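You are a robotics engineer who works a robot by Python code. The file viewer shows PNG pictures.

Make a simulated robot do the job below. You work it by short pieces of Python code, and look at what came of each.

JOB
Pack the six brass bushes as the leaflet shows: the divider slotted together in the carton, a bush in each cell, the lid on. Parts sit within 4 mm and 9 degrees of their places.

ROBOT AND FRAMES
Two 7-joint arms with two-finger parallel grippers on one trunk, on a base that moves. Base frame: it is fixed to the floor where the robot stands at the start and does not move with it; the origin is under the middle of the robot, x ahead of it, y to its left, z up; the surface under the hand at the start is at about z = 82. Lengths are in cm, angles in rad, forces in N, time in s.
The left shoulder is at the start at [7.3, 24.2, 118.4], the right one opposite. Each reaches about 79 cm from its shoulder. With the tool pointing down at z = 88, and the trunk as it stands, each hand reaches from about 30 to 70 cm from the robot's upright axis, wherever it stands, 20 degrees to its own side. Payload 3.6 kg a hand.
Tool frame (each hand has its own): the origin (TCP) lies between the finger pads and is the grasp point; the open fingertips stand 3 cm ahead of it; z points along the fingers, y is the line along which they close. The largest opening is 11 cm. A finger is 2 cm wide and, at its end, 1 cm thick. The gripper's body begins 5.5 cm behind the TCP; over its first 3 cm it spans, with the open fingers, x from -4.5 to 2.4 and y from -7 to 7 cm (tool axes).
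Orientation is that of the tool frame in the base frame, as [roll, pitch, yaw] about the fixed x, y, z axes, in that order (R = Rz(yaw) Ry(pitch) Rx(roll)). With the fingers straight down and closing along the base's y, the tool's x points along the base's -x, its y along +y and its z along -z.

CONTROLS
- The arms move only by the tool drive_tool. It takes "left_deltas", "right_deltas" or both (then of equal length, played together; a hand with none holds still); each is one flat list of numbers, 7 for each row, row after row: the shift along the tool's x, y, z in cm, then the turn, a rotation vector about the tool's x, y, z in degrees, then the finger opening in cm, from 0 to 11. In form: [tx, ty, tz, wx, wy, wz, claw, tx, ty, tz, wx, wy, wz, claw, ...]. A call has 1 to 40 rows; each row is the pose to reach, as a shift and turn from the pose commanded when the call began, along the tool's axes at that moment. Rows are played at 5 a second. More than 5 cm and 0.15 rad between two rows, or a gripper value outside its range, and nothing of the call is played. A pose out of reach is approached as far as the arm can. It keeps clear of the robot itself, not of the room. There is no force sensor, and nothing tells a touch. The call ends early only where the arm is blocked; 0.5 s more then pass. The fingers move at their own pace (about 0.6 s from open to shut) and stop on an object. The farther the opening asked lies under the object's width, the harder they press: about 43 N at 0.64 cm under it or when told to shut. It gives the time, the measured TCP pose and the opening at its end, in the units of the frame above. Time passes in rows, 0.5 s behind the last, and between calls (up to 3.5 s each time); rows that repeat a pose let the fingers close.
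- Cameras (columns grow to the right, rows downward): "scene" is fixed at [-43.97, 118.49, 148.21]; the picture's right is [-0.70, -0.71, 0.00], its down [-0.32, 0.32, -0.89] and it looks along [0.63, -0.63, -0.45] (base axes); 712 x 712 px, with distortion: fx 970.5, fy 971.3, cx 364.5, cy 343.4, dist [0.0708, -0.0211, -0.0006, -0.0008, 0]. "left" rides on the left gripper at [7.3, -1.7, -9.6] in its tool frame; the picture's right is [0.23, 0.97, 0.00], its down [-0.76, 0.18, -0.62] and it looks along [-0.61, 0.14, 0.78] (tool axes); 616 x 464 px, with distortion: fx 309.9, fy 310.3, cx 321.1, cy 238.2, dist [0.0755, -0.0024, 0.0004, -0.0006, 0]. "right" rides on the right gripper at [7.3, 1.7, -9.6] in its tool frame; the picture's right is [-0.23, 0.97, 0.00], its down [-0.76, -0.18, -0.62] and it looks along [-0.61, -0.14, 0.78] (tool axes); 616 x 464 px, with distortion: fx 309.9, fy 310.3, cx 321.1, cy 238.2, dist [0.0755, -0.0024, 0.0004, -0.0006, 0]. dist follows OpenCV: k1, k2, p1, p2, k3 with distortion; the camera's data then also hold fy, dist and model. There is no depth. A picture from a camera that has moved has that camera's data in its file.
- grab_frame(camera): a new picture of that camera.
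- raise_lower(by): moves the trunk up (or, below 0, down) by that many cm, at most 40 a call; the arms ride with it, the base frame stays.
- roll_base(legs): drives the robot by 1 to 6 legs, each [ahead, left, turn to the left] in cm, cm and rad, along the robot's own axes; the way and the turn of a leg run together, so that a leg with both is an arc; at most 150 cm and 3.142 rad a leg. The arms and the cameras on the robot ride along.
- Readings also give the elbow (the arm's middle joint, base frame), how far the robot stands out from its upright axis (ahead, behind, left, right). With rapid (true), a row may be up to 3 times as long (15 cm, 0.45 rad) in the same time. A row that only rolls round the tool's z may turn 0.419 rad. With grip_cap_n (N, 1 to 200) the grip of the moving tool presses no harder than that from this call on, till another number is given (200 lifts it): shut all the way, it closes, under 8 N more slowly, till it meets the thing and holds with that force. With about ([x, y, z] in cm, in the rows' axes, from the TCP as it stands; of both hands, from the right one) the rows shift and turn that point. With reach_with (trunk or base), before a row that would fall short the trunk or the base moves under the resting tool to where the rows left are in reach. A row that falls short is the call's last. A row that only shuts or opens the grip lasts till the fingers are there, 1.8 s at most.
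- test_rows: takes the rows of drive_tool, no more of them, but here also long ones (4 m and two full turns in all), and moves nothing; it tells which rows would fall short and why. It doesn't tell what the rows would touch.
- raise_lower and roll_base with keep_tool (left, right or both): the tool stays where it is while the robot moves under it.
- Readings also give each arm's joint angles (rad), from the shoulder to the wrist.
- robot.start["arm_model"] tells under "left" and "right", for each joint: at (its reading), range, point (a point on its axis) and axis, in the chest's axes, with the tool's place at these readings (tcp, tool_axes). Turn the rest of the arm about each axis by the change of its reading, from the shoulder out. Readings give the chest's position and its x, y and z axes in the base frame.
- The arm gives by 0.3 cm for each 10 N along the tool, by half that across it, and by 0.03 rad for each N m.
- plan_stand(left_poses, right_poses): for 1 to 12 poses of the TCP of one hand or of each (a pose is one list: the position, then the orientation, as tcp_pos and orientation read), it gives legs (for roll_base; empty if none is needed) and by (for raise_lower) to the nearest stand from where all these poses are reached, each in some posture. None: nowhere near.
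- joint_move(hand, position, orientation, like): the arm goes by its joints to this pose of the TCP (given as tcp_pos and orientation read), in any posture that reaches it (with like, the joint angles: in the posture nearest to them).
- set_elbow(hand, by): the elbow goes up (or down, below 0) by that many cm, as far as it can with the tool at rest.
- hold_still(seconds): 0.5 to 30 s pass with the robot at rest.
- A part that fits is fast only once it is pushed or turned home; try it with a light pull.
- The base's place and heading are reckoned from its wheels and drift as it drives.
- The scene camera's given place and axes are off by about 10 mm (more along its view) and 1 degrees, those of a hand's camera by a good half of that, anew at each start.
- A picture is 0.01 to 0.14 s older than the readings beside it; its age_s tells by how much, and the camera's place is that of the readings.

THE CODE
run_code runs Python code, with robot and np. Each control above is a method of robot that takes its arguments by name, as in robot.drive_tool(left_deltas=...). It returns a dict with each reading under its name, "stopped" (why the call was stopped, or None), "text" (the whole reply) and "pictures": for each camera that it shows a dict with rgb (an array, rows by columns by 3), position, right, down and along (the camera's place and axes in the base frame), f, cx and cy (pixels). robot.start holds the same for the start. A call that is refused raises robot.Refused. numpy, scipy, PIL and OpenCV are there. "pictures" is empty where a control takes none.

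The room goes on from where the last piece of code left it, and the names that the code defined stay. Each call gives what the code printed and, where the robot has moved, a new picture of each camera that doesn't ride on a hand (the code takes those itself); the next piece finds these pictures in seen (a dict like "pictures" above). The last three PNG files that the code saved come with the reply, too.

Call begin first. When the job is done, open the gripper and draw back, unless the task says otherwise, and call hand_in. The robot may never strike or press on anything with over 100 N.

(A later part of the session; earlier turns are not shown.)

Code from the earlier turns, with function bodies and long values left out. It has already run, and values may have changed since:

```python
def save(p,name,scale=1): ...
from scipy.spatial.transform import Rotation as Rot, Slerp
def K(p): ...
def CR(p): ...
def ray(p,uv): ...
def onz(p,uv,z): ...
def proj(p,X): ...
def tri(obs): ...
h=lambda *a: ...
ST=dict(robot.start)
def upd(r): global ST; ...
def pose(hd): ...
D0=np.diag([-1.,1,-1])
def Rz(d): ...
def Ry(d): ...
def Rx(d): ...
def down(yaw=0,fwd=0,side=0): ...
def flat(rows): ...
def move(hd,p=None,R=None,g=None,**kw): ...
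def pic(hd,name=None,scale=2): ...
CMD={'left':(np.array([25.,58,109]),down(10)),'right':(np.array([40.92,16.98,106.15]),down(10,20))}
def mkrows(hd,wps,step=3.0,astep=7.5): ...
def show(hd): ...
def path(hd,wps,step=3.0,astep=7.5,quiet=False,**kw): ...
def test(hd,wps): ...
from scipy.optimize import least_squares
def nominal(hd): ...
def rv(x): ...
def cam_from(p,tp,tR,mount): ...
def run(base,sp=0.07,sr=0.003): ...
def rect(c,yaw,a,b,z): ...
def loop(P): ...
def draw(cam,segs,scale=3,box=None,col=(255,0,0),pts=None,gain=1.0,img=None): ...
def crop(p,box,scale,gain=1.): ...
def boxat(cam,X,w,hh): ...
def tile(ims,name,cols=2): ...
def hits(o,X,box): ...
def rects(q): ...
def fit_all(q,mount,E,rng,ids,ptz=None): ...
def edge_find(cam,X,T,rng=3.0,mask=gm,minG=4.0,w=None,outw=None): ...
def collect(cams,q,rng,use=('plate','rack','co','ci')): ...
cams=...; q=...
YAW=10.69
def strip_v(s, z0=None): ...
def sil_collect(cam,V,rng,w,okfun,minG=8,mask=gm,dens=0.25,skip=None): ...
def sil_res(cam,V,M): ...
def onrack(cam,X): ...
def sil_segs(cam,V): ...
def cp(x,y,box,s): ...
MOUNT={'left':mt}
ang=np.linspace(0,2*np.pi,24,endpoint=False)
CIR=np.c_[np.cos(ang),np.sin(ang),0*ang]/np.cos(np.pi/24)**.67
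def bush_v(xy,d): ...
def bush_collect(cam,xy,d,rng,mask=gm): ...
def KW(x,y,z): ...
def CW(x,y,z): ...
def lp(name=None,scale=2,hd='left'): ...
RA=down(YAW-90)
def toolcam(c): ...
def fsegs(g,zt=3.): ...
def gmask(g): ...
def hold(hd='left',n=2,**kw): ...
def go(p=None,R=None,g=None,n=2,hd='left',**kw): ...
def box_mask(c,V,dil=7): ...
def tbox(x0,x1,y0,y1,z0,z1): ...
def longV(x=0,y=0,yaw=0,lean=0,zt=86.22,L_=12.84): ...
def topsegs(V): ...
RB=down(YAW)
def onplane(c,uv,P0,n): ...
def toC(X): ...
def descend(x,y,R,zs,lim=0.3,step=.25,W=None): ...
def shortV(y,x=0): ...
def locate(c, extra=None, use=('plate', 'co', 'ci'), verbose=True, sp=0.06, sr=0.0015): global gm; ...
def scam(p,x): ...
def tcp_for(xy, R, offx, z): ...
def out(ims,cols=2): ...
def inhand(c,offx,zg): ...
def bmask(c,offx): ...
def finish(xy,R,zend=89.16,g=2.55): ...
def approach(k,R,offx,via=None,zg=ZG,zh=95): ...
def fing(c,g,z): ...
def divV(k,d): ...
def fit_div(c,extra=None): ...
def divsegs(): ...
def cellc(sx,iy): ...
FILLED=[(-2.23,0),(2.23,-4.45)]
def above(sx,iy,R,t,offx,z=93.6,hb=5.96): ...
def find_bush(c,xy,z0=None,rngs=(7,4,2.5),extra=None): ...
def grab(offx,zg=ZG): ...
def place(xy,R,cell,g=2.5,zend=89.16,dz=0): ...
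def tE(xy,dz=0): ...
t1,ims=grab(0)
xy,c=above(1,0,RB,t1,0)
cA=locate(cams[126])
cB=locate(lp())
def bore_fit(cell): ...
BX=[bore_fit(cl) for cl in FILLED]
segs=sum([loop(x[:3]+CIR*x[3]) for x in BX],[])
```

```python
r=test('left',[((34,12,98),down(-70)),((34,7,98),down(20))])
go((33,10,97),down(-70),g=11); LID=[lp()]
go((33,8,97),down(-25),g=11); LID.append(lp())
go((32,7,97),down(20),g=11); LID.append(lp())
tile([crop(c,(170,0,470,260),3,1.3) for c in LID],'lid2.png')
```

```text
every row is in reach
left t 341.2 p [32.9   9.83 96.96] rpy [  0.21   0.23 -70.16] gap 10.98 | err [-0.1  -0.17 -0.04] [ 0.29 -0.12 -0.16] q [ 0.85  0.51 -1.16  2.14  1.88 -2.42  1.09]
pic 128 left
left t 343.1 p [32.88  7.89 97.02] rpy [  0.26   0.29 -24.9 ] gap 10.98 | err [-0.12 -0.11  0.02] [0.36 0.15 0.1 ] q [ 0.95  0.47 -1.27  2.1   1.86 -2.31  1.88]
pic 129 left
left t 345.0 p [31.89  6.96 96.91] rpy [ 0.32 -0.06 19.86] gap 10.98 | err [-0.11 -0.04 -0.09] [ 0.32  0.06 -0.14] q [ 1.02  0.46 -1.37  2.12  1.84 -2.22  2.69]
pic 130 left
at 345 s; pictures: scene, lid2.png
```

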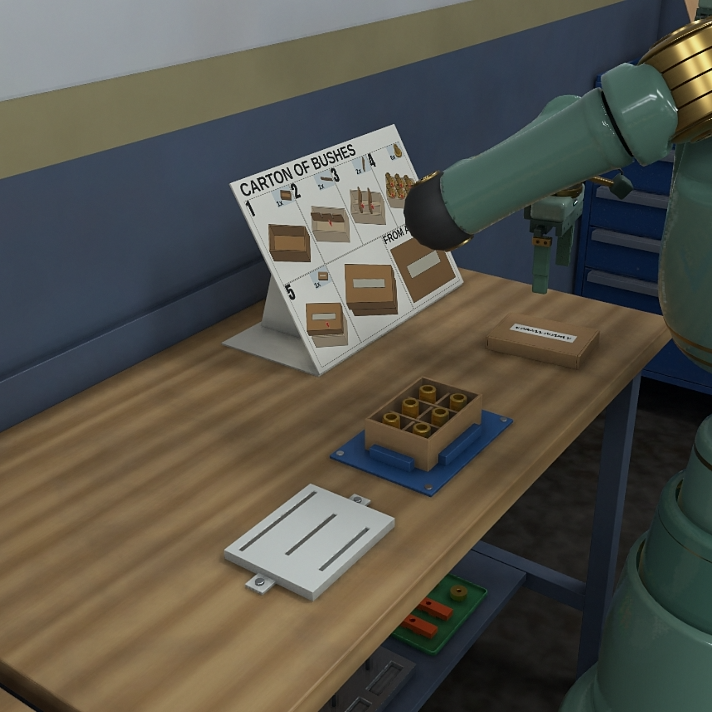

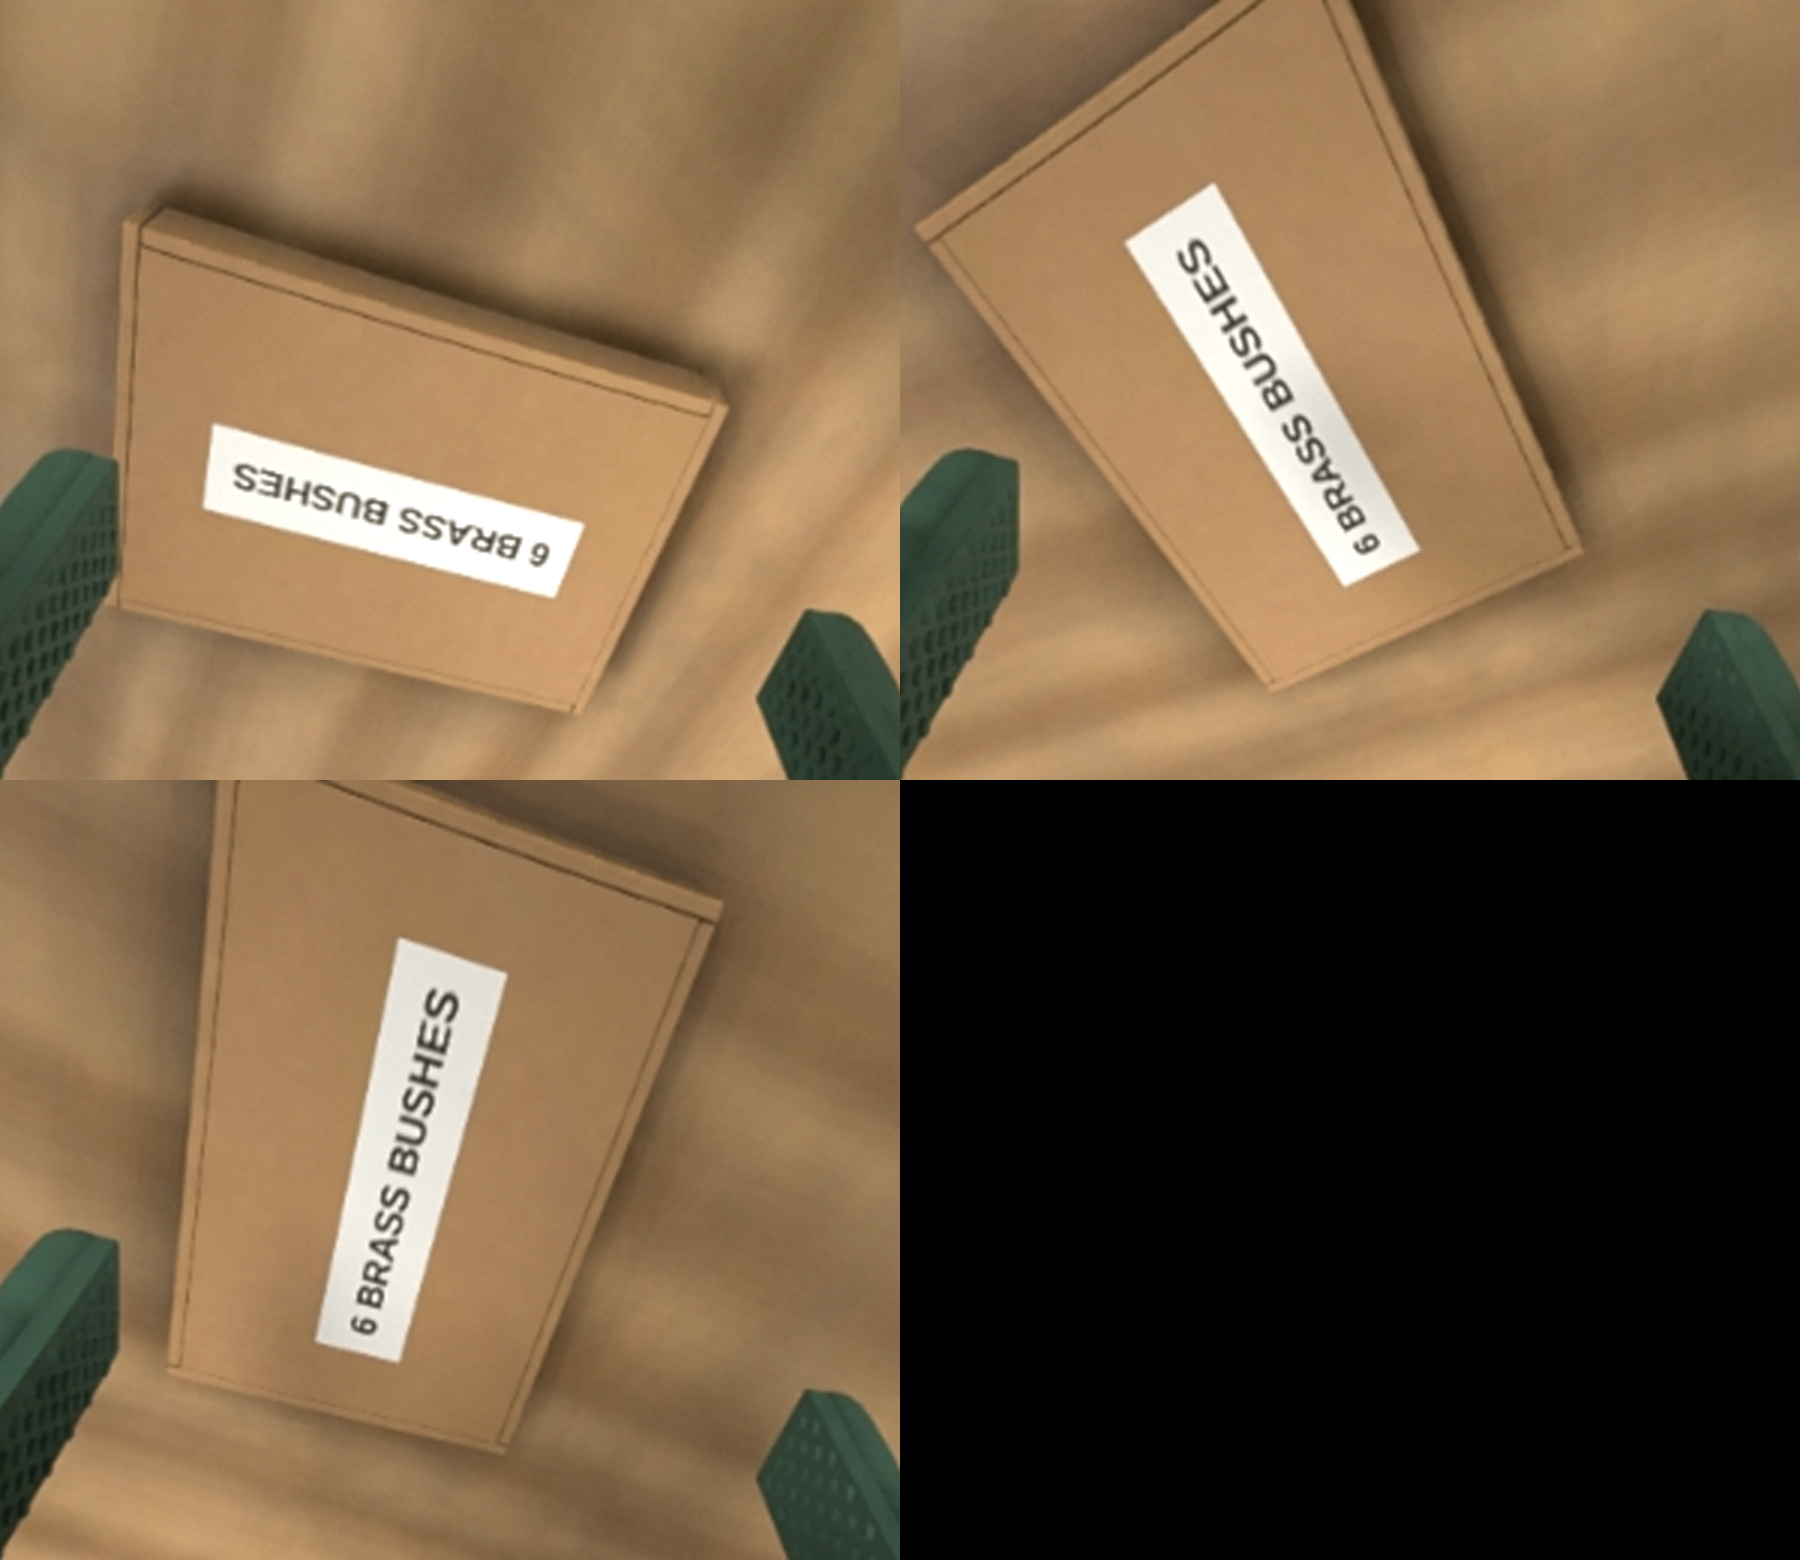

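```python
B0=(170,0)
lab=[[(213,423),(203,508),(556,598),(584,523)],[(1214-900,183),(1125-900,242),(1345-900,587),(1420-900,550)],[(507,974-780),(399,937-780),(316,1341-780),(400,1362-780)]]
LP=np.array([tri([(LID[i],cp(*lab[i][k],B0,3)) for i in range(3)])[0] for k in range(4)]); print(LP)
d=(LP[2]+LP[3]-LP[0]-LP[1])/2
lid=np.r_[LP.mean(0)[:2],np.degrees(np.arctan2(d[1],d[0])),LP[:,2].mean(),np.linalg.norm(d),np.linalg.norm(LP[0]-LP[1]),14.9,10.4]
for i,pp in enumerate([[(124,219),(729,407),(580,714)],[(915-900,227),(1584-900,551),(1274-900,691)],[(724,903-780),(167,1373-780),(506,1452-780)]]):
    print(((onz(LID[i],[cp(*a,B0,3) for a in pp],lid[3])-np.r_[lid[:2],0])@Rz(lid[2]))[:,:2].ravel())
def lid_edges(c,x,rng,outer=True,mask=None):
    M=[]; o=c['position']; mask=gmask(c['gap']) if mask is None else mask
    for nm,P,w in(('lab',rect(x[:2],x[2],x[4],x[5],x[3]),(-.3,-.4,-.6)),('out',rect(x[:2],x[2],x[6],x[7],x[3]),(-1,0,.3))):
        if nm=='out' and not outer: continue
        for j in range(4):
            a,b=P[j],P[(j+1)%4]; nrm=(a+b)/2-P.mean(0); nrm/=np.linalg.norm(nrm)
            if nm=='out' and (o-a)@nrm>-.3: continue
            ts=np.linspace(.1,.9,16); X=a+ts[:,None]*(b-a)
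            uv,n,ok=edge_find(c,X,np.tile((b-a)/np.linalg.norm(b-a),(16,1)),rng,mask=mask,minG=4,w=w,outw=nrm)
            k=j+(4 if nm=='out' else 0); k2=(j+1)%4+(4 if nm=='out' else 0)
            M+=[(k,k2,ts[i],uv[i],n[i]) for i in np.where(ok)[0]]
    return M
lidV=lambda x:np.vstack([rect(x[:2],x[2],x[4],x[5],x[3]),rect(x[:2],x[2],x[6],x[7],x[3])])
LV=LID+[cams[87],cams[88]]
for rng in(4,2.5):
    MM=[lid_edges(c,lid,rng) for c in LV]
    def f(x):
        e=x[8:].reshape(-1,6)
        return np.concatenate([sil_res(cam_from(c,c['cmd'][0]+ee[:3],rv(ee[3:])@c['cmd'][1],MOUNT['left']),lidV(x),M)/.3 for c,M,ee in zip(LV,MM,e)]+[e[:,:3].ravel()/.05,e[:,3:].ravel()/.002])
    so=least_squares(f,np.r_[lid,np.zeros(30)],loss='soft_l1'); lid=so.x[:8]; print(lid,np.sqrt(np.mean(so.fun**2))*.3)
print(so.x[8:].reshape(-1,6)[:,:3])
out([draw(c,loop(lidV(lid)[:4])+loop(lidV(lid)[4:])+[(a,a*[1,1,0]+[0,0,82.25]) for a in lidV(lid)[4:]],3,(170,0,470,260),gain=1.3) for c in (LID[0],LID[2])])
```

```text
[[28.252  5.586 84.387]
 [28.95   3.287 84.409]
 [38.587  6.229 84.331]
 [37.813  8.545 84.368]]
[-7.367  5.192  7.281  5.172  7.248 -5.043]
[-7.364 -5.068  7.256  5.149  7.27  -5.029]
[-7.407  5.102  7.23  -5.115  7.139  5.116]
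[33.432  5.893 17.107 84.405 10.031  2.422 14.666 10.225] 0.16579423366499255
[33.432  5.891 17.104 84.4   10.033  2.422 14.671 10.226] 0.16751950492310272
[[ 0.012 -0.006 -0.003]
 [-0.052 -0.031 -0.021]
 [ 0.002 -0.001  0.018]
 [ 0.017  0.02  -0.013]
 [ 0.007  0.015  0.02 ]]
at 345 s; pictures: o26.png
```

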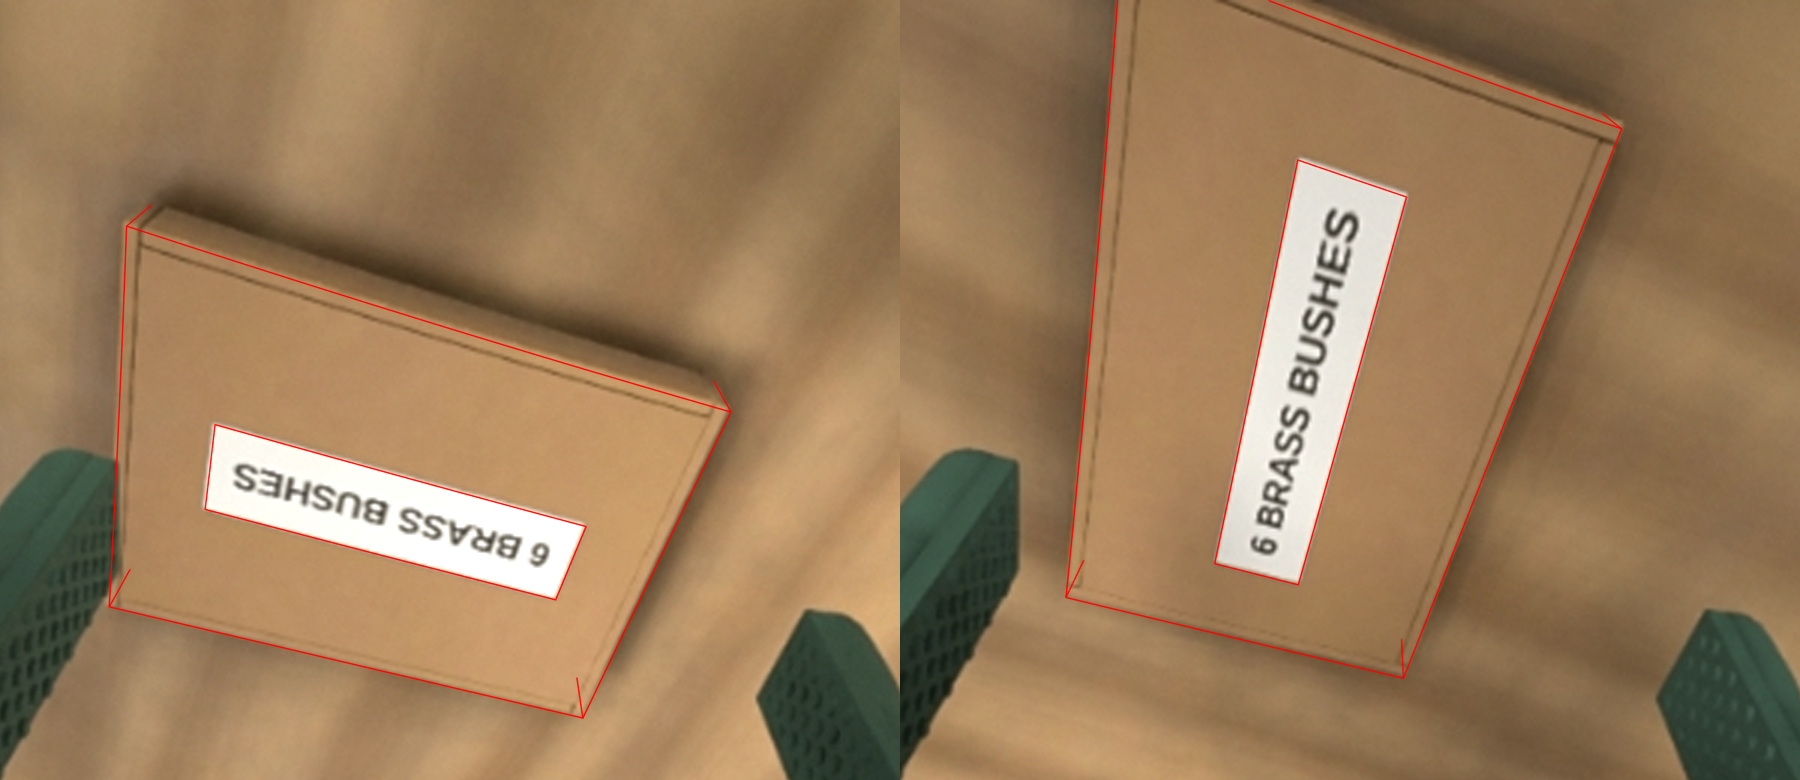

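```python
RL=down(lid[2]); RP=down(YAW+90+0.9)
WAY=[((33.4,12,96),down(22)),((32,24,96),down(45)),((29,35,96),down(80)),(CW(0,0,96),RP)]
r=test('left',[(np.r_[lid[:2],96],RL),(np.r_[lid[:2],85.6],RL),(np.r_[lid[:2],96],RL)]+WAY+[(CW(0,0,88.3),RP)])
assert 'every row' in r['text']
path('left',WAY,step=2.5,astep=6)
go(CW(0,-3,92),RP,step=1.5,n=3); DR1=locate(lp())
go(CW(0,0,92),RP,step=1.0,n=1)
go(CW(0,0,90.85),RP,step=.5,n=3); DR=locate(lp())
out([draw(c,sum([loop(rects(q)[k][0]) for k in('co','ci')],[]),1.5,gain=1.2) for c in(DR1,DR)])
```

```text
every row is in reach
left t 349.1 p [27.52 38.92 96.05] rpy [  0.15  -0.11 101.68] gap 10.98 | err [-0.05 -0.06  0.05] [0.08 0.17 0.09] q [ 0.64  1.58 -1.09  2.29  1.61 -1.39  2.95]
left t 351.2 p [27.94 36.98 92.86] rpy [  0.15  -0.11 101.56] gap 10.98 | err [-0.19  0.94  0.86] [ 0.08  0.17 -0.03] q [-0.2   1.19 -0.16  2.25  1.57 -1.79  3.01]
t: 351.2
left_tcp_pos: [27.94, 36.98, 92.86]
left_orientation: [3.139, 0.002, -1.369]
left_finger_gap: 10.98
left_joint angles: [-0.197, 1.19, -0.155, 2.25, 1.566, -1.791, 3.011]
left_elbow: [4.36, 53.05, 116.08]
left hand out of reach, approached as far as the arm can: row 4 (row 4: joint 7 at its end (1 is at the shoulder); short by 1.2 cm and 0.0 rad)
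right_tcp_pos: [31.99, -36.02, 119.86]
right_orientation: [-3.14, -0.004, 2.97]
right_finger_gap: 10.96
right_joint angles: [1.571, 1.414, -1.096, 2.232, 2.752, -2.431, 1.96]
right_elbow: [12.22, -54.57, 129.16]
left joints allow a turn about the tool's z of: [5.934, 0.0]
trunk travel left (down, up): [-39.7, 36.6]
robot x, y, heading: [-0.09, -0.0, 0.005]
stands out: [37.5, 28.1, 60.7, 61.5]
chest position: [2.68, -0.07, 128.48]
chest axes: [[0.9973, 0.0002, -0.0738], [-0.0002, 1.0, 0.0001], [0.0738, -0.0001, 0.9973]]
Traceback (most recent call last):
  File "code73", line 7, in <module>
    go(CW(0,-3,92),RP,step=1.5,n=3); DR1=locate(lp())
    ~~^^^^^^^^^^^^^^^^^^^^^^^^^^^^^
  File "code24", line 4, in go
    def go(p=None,R=None,g=None,n=2,hd='left',**kw): return path(hd,[(p,R,g)]+[(None,None,g)]*n,**kw)
                                                            ~~~~^^^^^^^^^^^^^^^^^^^^^^^^^^^^^^^^^^^^^
  File "code6", line 29, in path
    raise RuntimeError('move off')
RuntimeError: move off
at 351 s; pictures: scene
```

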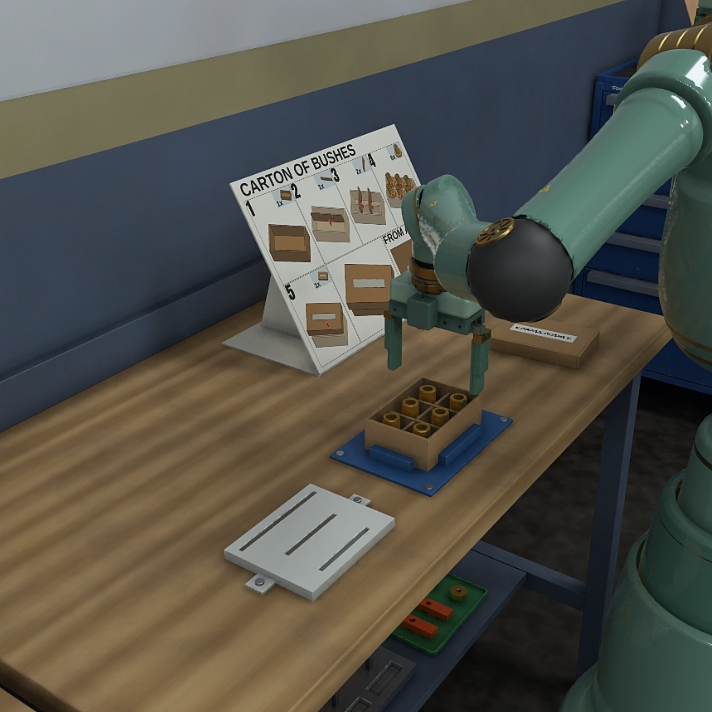

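```python
CMD['left']=(np.array([28.02,36.98,92.86]),RP)
RP=down(YAW-90+0.9)
path('left',[(CW(0,1,97),down(90)),(CW(0,3,97),RB),(CW(0,3,96),RP)],step=2); hold(n=3)
print(ST['left_elbow'])
c=locate(lp())
```

```text
left t 356.8 p [26.75 41.83 96.06] rpy [ -0.09  -0.11 -78.64] gap 10.98 | err [-0.27 -0.1   0.06] [-0.13  0.07 -0.23] q [-0.45  1.04  0.32  2.25  1.74 -2.03 -0.26]
left t 357.5 p [26.79 41.84 96.06] rpy [ -0.09  -0.11 -78.64] gap 10.98 | err [-0.23 -0.09  0.06] [-0.13  0.07 -0.23] q [-0.45  1.05  0.32  2.25  1.74 -2.03 -0.26]
[-0.27, 51.74, 114.2]
pic 131 left
locate n 107 rms 0.09 hand err [-0.12 -0.03  0.12] [-0.05  0.05 -0.17] carton [0.02 0.08] 0.88 REL [-0.1  -0.11  0.12] -1.05
at 358 s; pictures: scene
```

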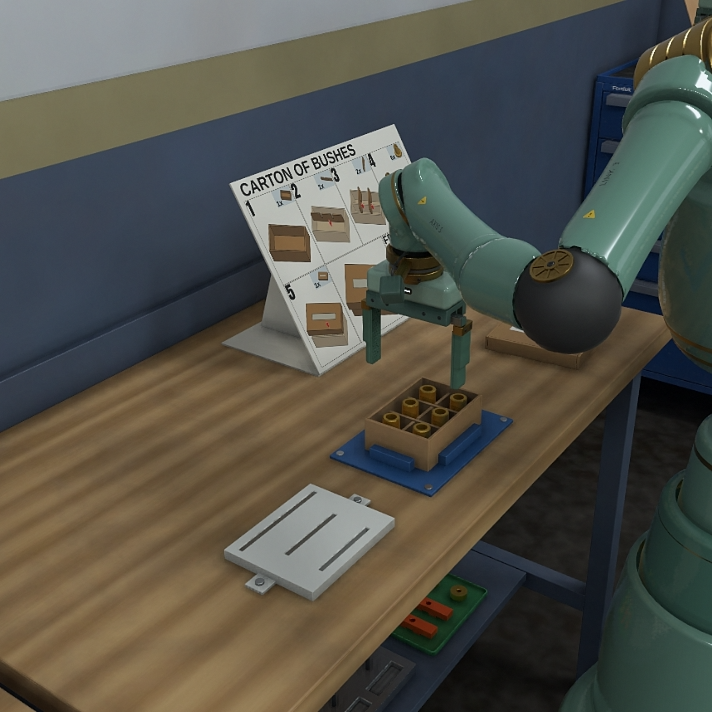

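```python
r=upd(robot.set_elbow(hand='left',by=14)); show('left'); print(ST['left_elbow'])
hold(n=3); c=locate(lp())
e=c['e']; CMD['left']=(CMD['left'][0]+e[:3]*0.8,rv([0,0,e[5]*.8])@CMD['left'][1])
go(CW(0,3,92),RP,step=1.5,n=3); DR1=locate(lp())
go(CW(0,0,92),RP,step=1.0,n=1)
go(CW(0,0,90.85),RP,step=.5,n=3); DR=locate(lp())
out([draw(c,sum([loop(rects(q)[k][0]) for k in('co','ci')],[]),1.5,gain=1.2) for c in(DR1,DR)])
```

```text
left t 359.1 p [26.8  41.82 96.04] rpy [ -0.09  -0.11 -78.64] gap 10.98 | err [-0.22 -0.11  0.04] [-0.13  0.07 -0.23] q [-1.05  1.44  0.65  2.24  1.64 -1.48 -0.32]
[3.67, 55.14, 125.09]
left t 359.8 p [26.8  41.82 96.05] rpy [ -0.09  -0.11 -78.64] gap 10.98 | err [-0.22 -0.11  0.05] [-0.13  0.07 -0.23] q [-1.05  1.44  0.65  2.24  1.64 -1.48 -0.32]
pic 132 left
locate n 106 rms 0.08 hand err [-0.11 -0.04  0.11] [-0.04  0.04 -0.17] carton [0.02 0.1 ] 0.88 REL [-0.09 -0.13  0.11] -1.04
left t 361.1 p [26.87 41.97 91.93] rpy [ -0.09  -0.06 -78.7 ] gap 10.98 | err [-0.15  0.04 -0.07] [-0.07  0.08 -0.29] q [-1.1   1.54  0.54  2.17  1.51 -1.25 -0.35]
pic 133 left
locate n 100 rms 0.1 hand err [-0.07  0.    0.02] [-0.06  0.01 -0.21] carton [ 0.02 -0.01] 0.88 REL [-0.04  0.01  0.02] -1.09
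left t 362.2 p [27.58 38.97 91.95] rpy [ -0.26   0.06 -78.64] gap 10.98 | err [ 0.01 -0.01 -0.05] [ 0.    0.27 -0.23] q [-1.12  1.69  0.48  2.21  1.46 -1.16 -0.2 ]
left t 363.6 p [27.54 38.91 90.86] rpy [ -0.15  -0.06 -78.64] gap 10.98 | err [-0.03 -0.07  0.01] [-0.09  0.13 -0.23] q [-1.09  1.77  0.38  2.18  1.4  -1.04 -0.18]
pic 134 left
locate n 94 rms 0.12 hand err [-0.08 -0.02  0.03] [-0.03  0.02 -0.14] carton [0.02 0.05] 0.93 REL [-0.11 -0.07  0.03] -1.07
at 364 s; pictures: scene, o27.png
```

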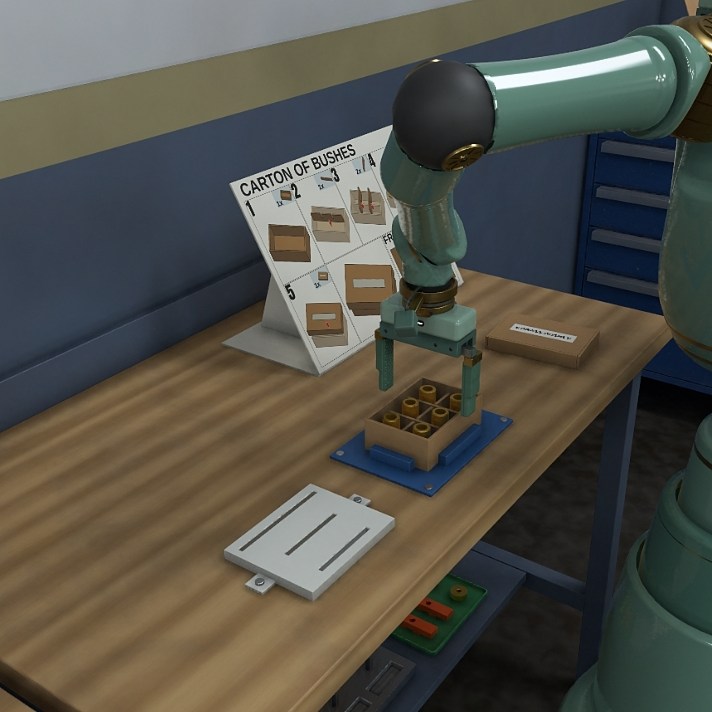

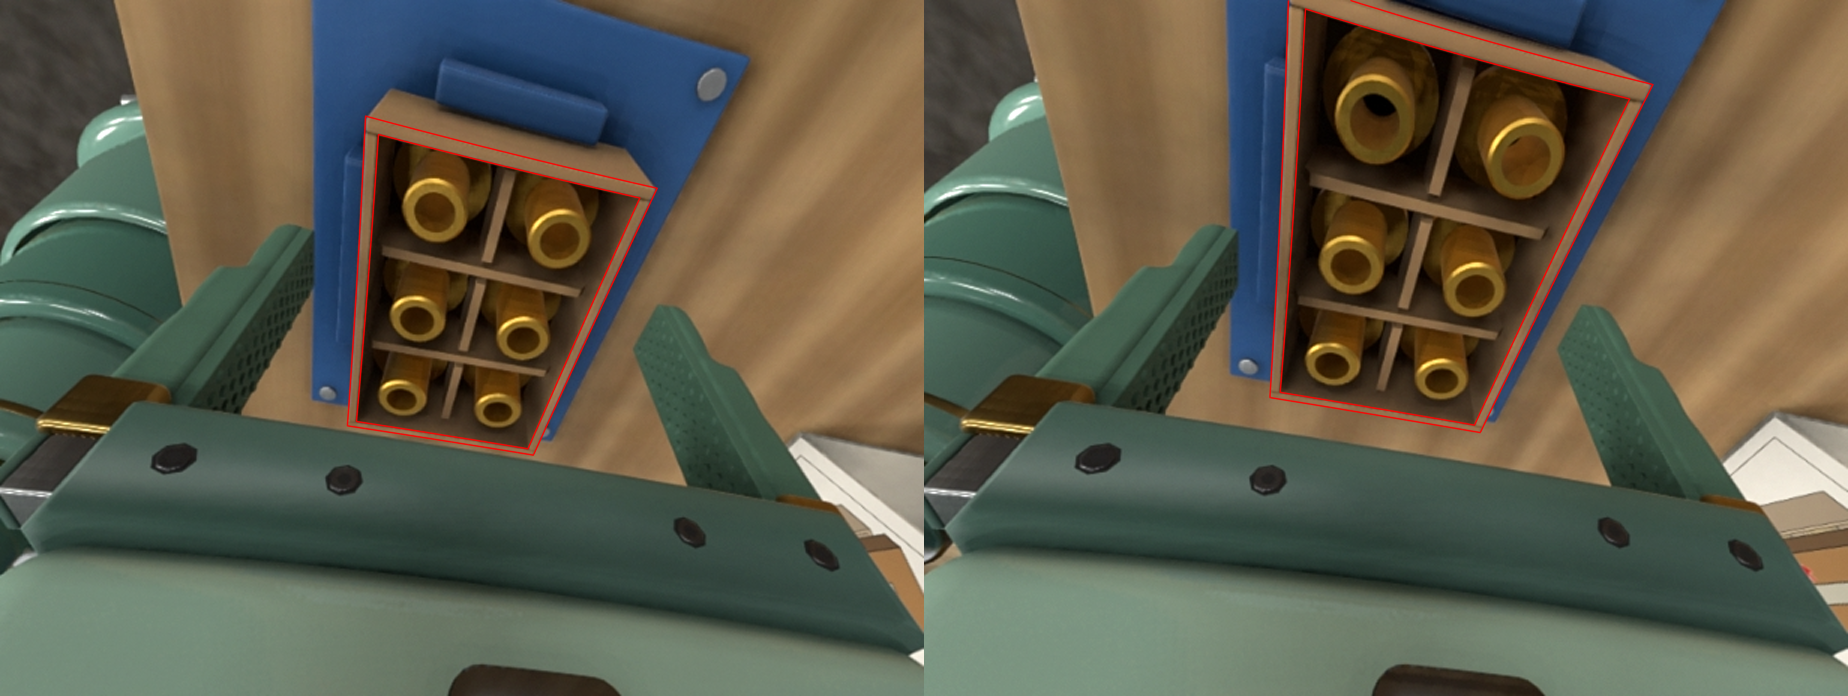

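```python
go(CW(0,3,104),RP,step=2.5,n=1)
tp=CW(2,5,106)
r=upd(robot.joint_move(hand='left',position=[float(v) for v in tp],orientation=[float(v) for v in Rot.from_matrix(RP).as_euler('xyz')],like=[0.9,1.75,-1.1,2.25,1.95,-1.55,-0.4]))
CMD['left']=(tp,RP); show('left'); print(ST['left_elbow'])
RL=down(lid[2]-180)
WAY=[((31,28,98),down(-100)),((33,14,97),down(-140)),(np.r_[lid[:2],96],RL)]
r=test('left',WAY+[(np.r_[lid[:2],85.6],RL),(np.r_[lid[:2],96],RL)]+WAY[1::-1]+[(CW(0,3,96),RP),(CW(0,3,92),RP),(CW(0,0,88.3),RP)])
```

```text
left t 365.3 p [ 27.03  41.87 103.81] rpy [ -0.09  -0.23 -78.64] gap 10.98 | err [ 0.01 -0.06 -0.19] [-0.24  0.04 -0.23] q [-0.8   1.29  0.77  2.33  2.   -1.96 -0.18]
left t 368.6 p [ 28.5   44.21 105.93] rpy [ -0.03  -0.06 -78.24] gap 10.98 | err [-0.11 -0.06 -0.07] [-0.06  0.02  0.17] q [ 0.92  1.76 -1.09  2.23  1.99 -1.57 -0.39]
[3.02, 55.15, 132.72]
every row is in reach
at 369 s; pictures: scene
```

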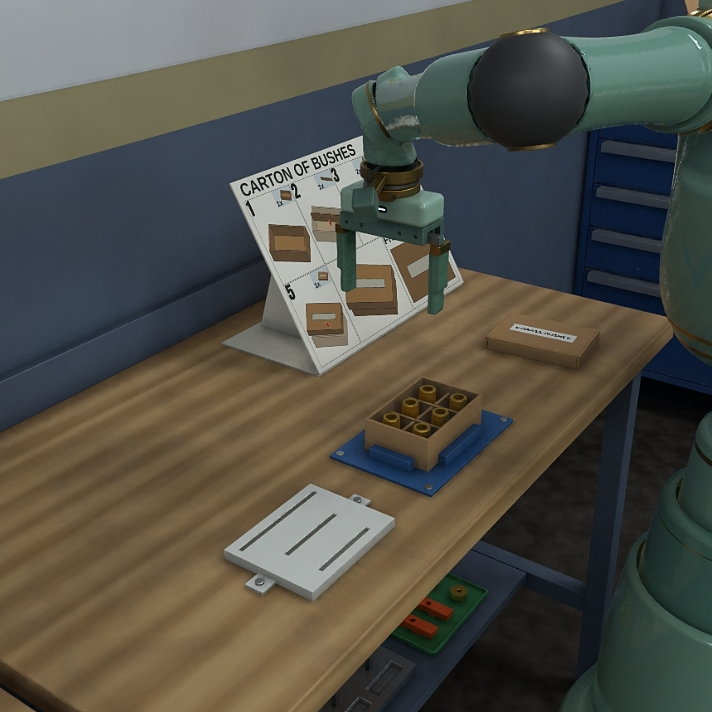

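```python
path('left',WAY,step=2.5,astep=6); hold()
def find_lid(c,x,free_z=False,outer=True):
    x=x.copy(); n=4 if free_z else 3
    for rng in(6,3,2):
        M=lid_edges(c,x,rng,outer)
        if len(M)<30: out([draw(c,[],2)],1); raise RuntimeError('lid not found')
        so=least_squares(lambda y:sil_res(c,lidV(np.r_[y,x[n:]]),M)/.3,x[:n],loss='soft_l1'); x[:n]=so.x
    tp,tR=c['cmd']; t=tR.T@(np.r_[x[:2],x[3]]-tp)
    print('lid',x[:4],'n',len(M),'rms',round(np.sqrt(np.mean(so.fun**2))*.3,2),'in tool',t.round(3))
    return x,t,draw(c,loop(lidV(x)[:4])+loop(lidV(x)[4:]),1.5,gain=1.3)
l1,t,i1=find_lid(lp(),lid)
RL=down(l1[2]-180)
go(tcp_for(l1[:2],RL,0,88.0),RL,step=1.5,n=3)
l2,t,i2=find_lid(lp(),l1)
out([i1,i2])
```

```text
left t 372.8 p [33.37  5.73 96.17] rpy [  -0.26    0.06 -162.7 ] gap 10.98 | err [-0.06 -0.16  0.17] [0.27 0.02 0.2 ] q [ 1.01  0.42 -1.39  2.02  1.76 -2.14 -0.6 ]
left t 373.3 p [33.41  5.74 96.14] rpy [  -0.15    0.06 -162.58] gap 10.98 | err [-0.02 -0.15  0.14] [ 0.16 -0.01  0.31] q [ 1.01  0.42 -1.38  2.01  1.76 -2.14 -0.6 ]
pic 135 left
lid [33.282  5.998 16.67  84.4  ] n 112 rms 0.53 in tool [-0.112 -0.146 11.6  ]
left t 375.2 p [33.32  6.05 88.13] rpy [  -0.15    0.   -163.16] gap 10.98 | err [0.05 0.02 0.13] [0.14 0.04 0.17] q [ 0.81  0.4  -1.37  1.86  1.46 -1.99 -0.83]
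pic 136 left
lid [33.282  5.866 16.681 84.4  ] n 91 rms 0.74 in tool [-0.038  0.161  3.6  ]
at 375 s; pictures: scene, o28.png
```

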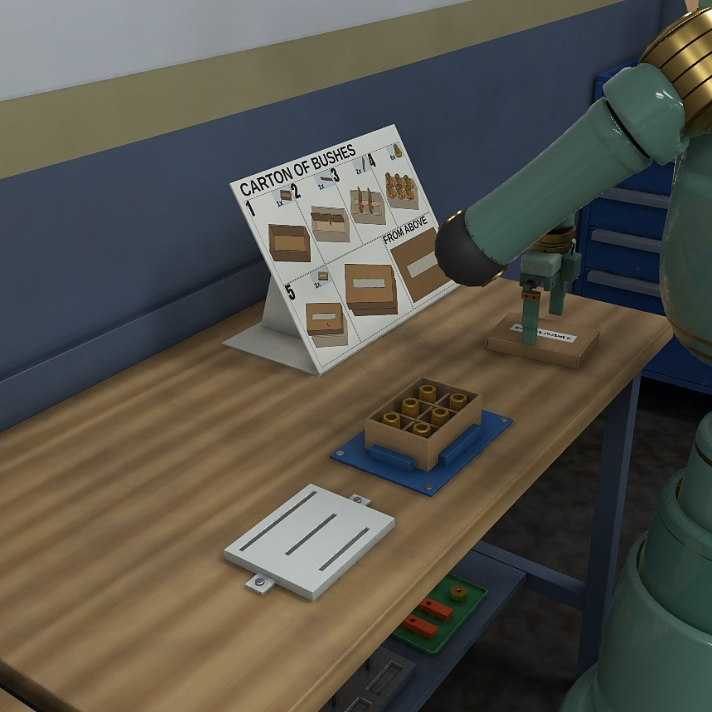

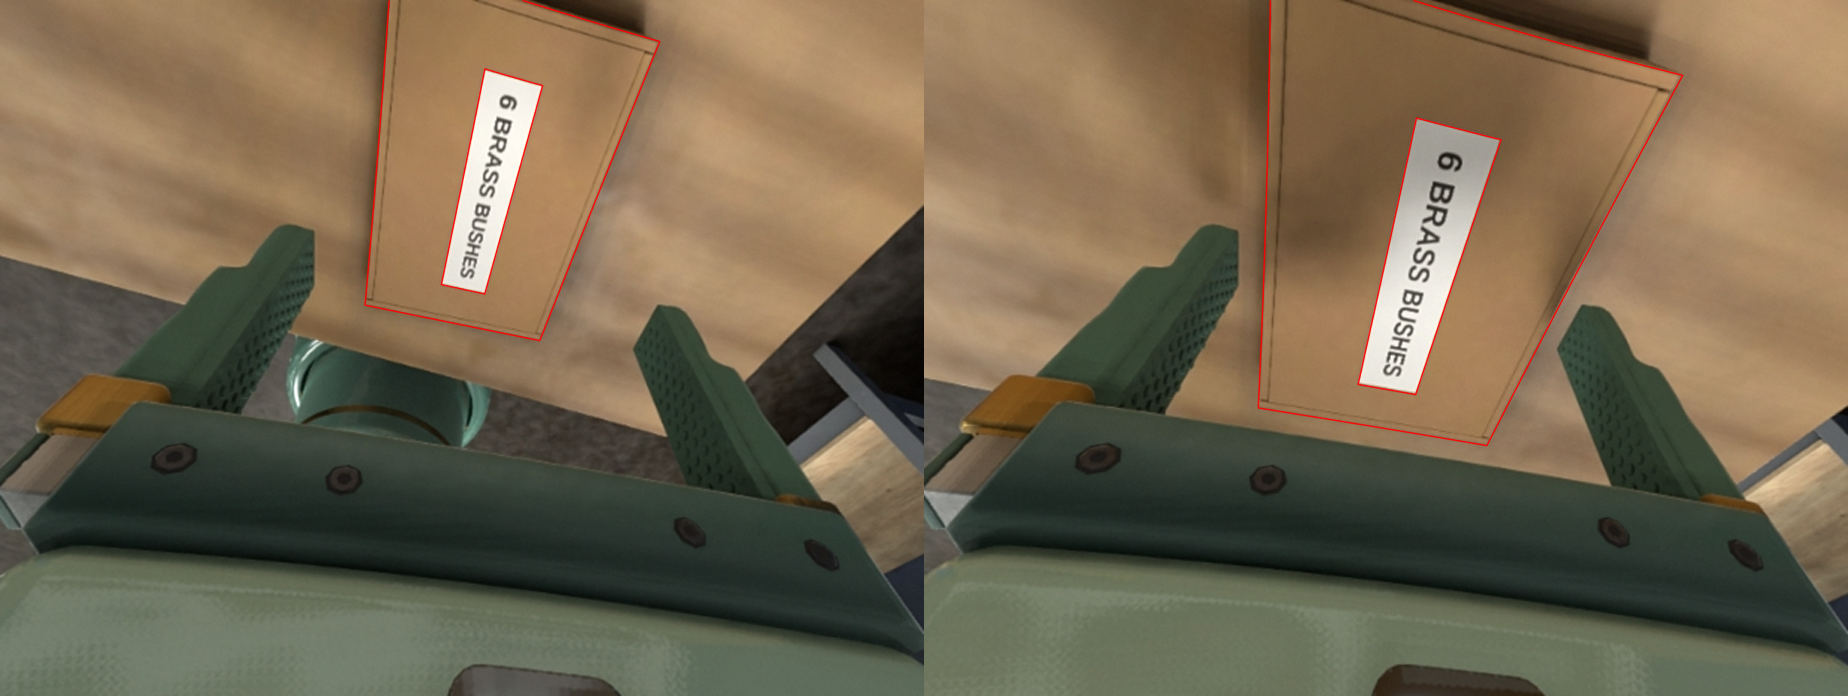

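```python
l2,t,_=find_lid(cams[136],l1,True)
RL=down(l2[2]-180); dz=l2[3]-84.4
go(tcp_for(l2[:2],RL,0,87.7+dz),RL,n=2)
l3,t,_=find_lid(lp(),l2,True)
p=tcp_for(l3[:2],RL,0,0)
ok=descend(p[0],p[1],RL,np.array([87.3,86.9,86.3,85.7])+dz,W=lambda x,y,z:np.array([x,y,z]),lim=.4,step=.3)
c=lp(); l4,t,i2=find_lid(c,l3,True)
out([draw(c,[],2,gain=1.3)],1)
```

```text
lid [33.249  5.849 16.772 84.261] n 92 rms 0.17 in tool [-0.074  0.168  3.739]
left t 376.1 p [33.23  5.91 87.68] rpy [  -0.15    0.   -163.16] gap 10.98 | err [-0.01  0.03  0.12] [0.14 0.04 0.07] q [ 0.81  0.4  -1.37  1.85  1.45 -1.98 -0.84]
pic 137 left
lid [33.223  5.865 16.853 84.245] n 84 rms 0.2 in tool [-0.02   0.013  3.317]
87.16 lag [-0.12 -0.06  0.03] gap 10.98
86.76 lag [0.06 0.01 0.13] gap 10.98
86.16 lag [-0.03 -0.05  0.05] gap 10.98
85.56 lag [ 0.1   0.01 -0.02] gap 10.98
pic 138 left
lid [33.208  5.864 16.841 84.316] n 66 rms 0.18 in tool [-0.014  0.031  1.245]
at 379 s; pictures: scene, o29.png
```

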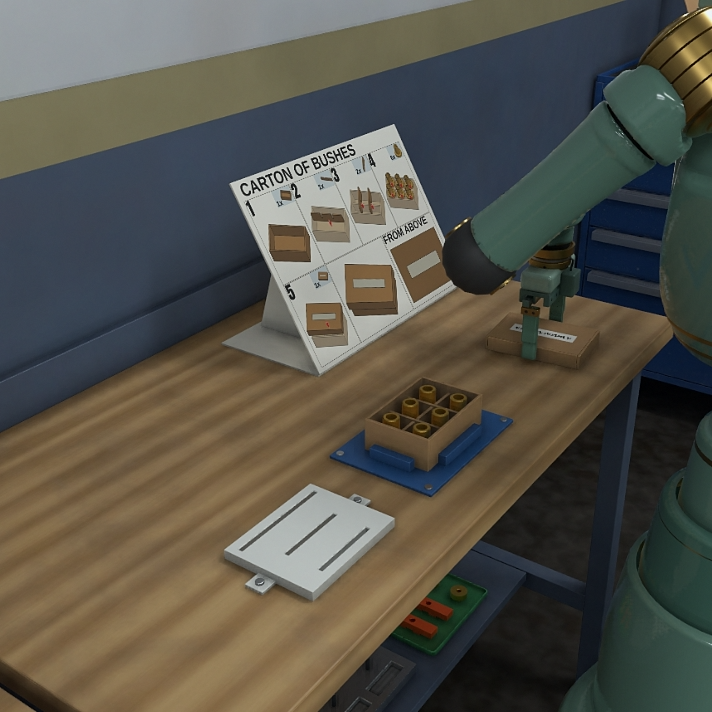

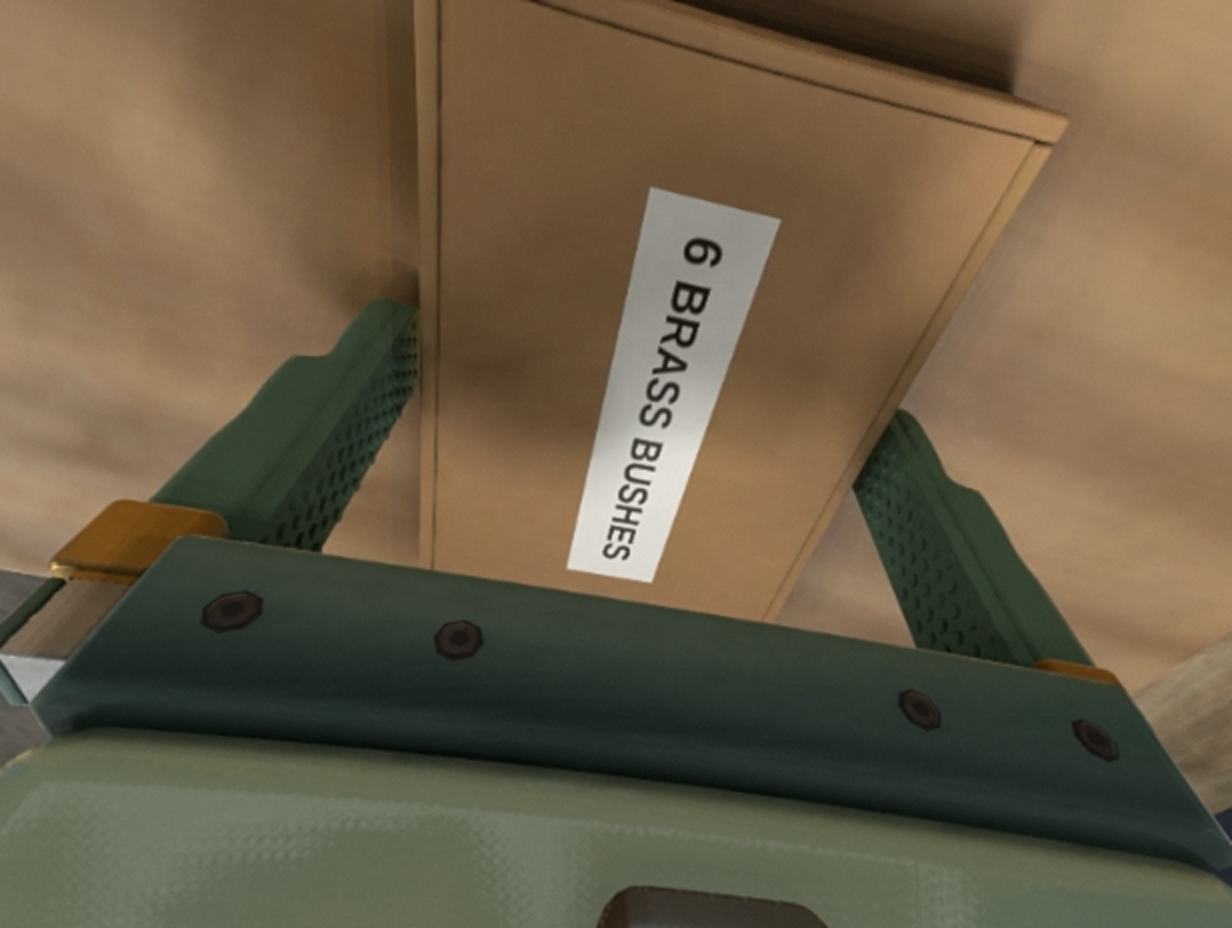

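```python
go(None,None,0.0,n=6,grip_cap_n=20)
assert 9.8<ST['left_finger_gap']<10.4
c1=lp(); l5,t,_=find_lid(c1,l4,True)
p=CMD['left'][0].copy()
go(p+[0,0,1],step=.4,n=0); go(p+[0,0,5],step=1.2)
c2=lp(); x=l5.copy(); x[3]+=5; l6,tl,i2=find_lid(c2,x,True)
print('yaw in tool',l6[2]-180-np.degrees(np.arctan2(*(RL@D0.T)[[1,0],0])))
# seams
tc=toolcam(c1)
print(onz(toolcam(cams[138]),[h(440,100),h(436,500),h(1000,200),h(830,505),h(700,52),h(1000,132)],1.245))
out([draw(c1,[],1.5,gain=1.3),i2])
```

```text
left t 381.6 p [33.27  5.92 85.59] rpy [  -0.26    0.   -163.16] gap 10.2 | err [0.06 0.02 0.03] [0.25 0.08 0.07] q [ 0.77  0.39 -1.38  1.8   1.38 -1.92 -0.9 ]
pic 139 left
lid [33.26   5.908 16.837 84.277] n 80 rms 0.18 in tool [0.048 0.005 1.284]
left t 382.5 p [33.19  5.91 86.54] rpy [  -0.26    0.   -163.16] gap 10.2 | err [-0.02  0.01 -0.02] [0.25 0.08 0.07] q [ 0.79  0.39 -1.38  1.83  1.42 -1.95 -0.87]
left t 383.8 p [33.28  5.8  90.66] rpy [  -0.26   -0.11 -163.16] gap 10.2 | err [ 0.07 -0.1   0.1 ] [0.22 0.19 0.07] q [ 0.86  0.4  -1.37  1.92  1.56 -2.06 -0.75]
pic 140 left
lid [33.26   5.904 16.742 89.275] n 69 rms 0.1 in tool [0.047 0.008 1.287]
yaw in tool -0.030178587443202787
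[[ 5.418 -4.727  1.245]
 [-3.327 -4.685  1.245]
 [ 6.069  4.808  1.245]
 [-1.171  4.93   1.245]
 [ 6.979 -0.85   1.245]
 [ 6.977  4.195  1.245]]
at 384 s; pictures: scene, o30.png
```

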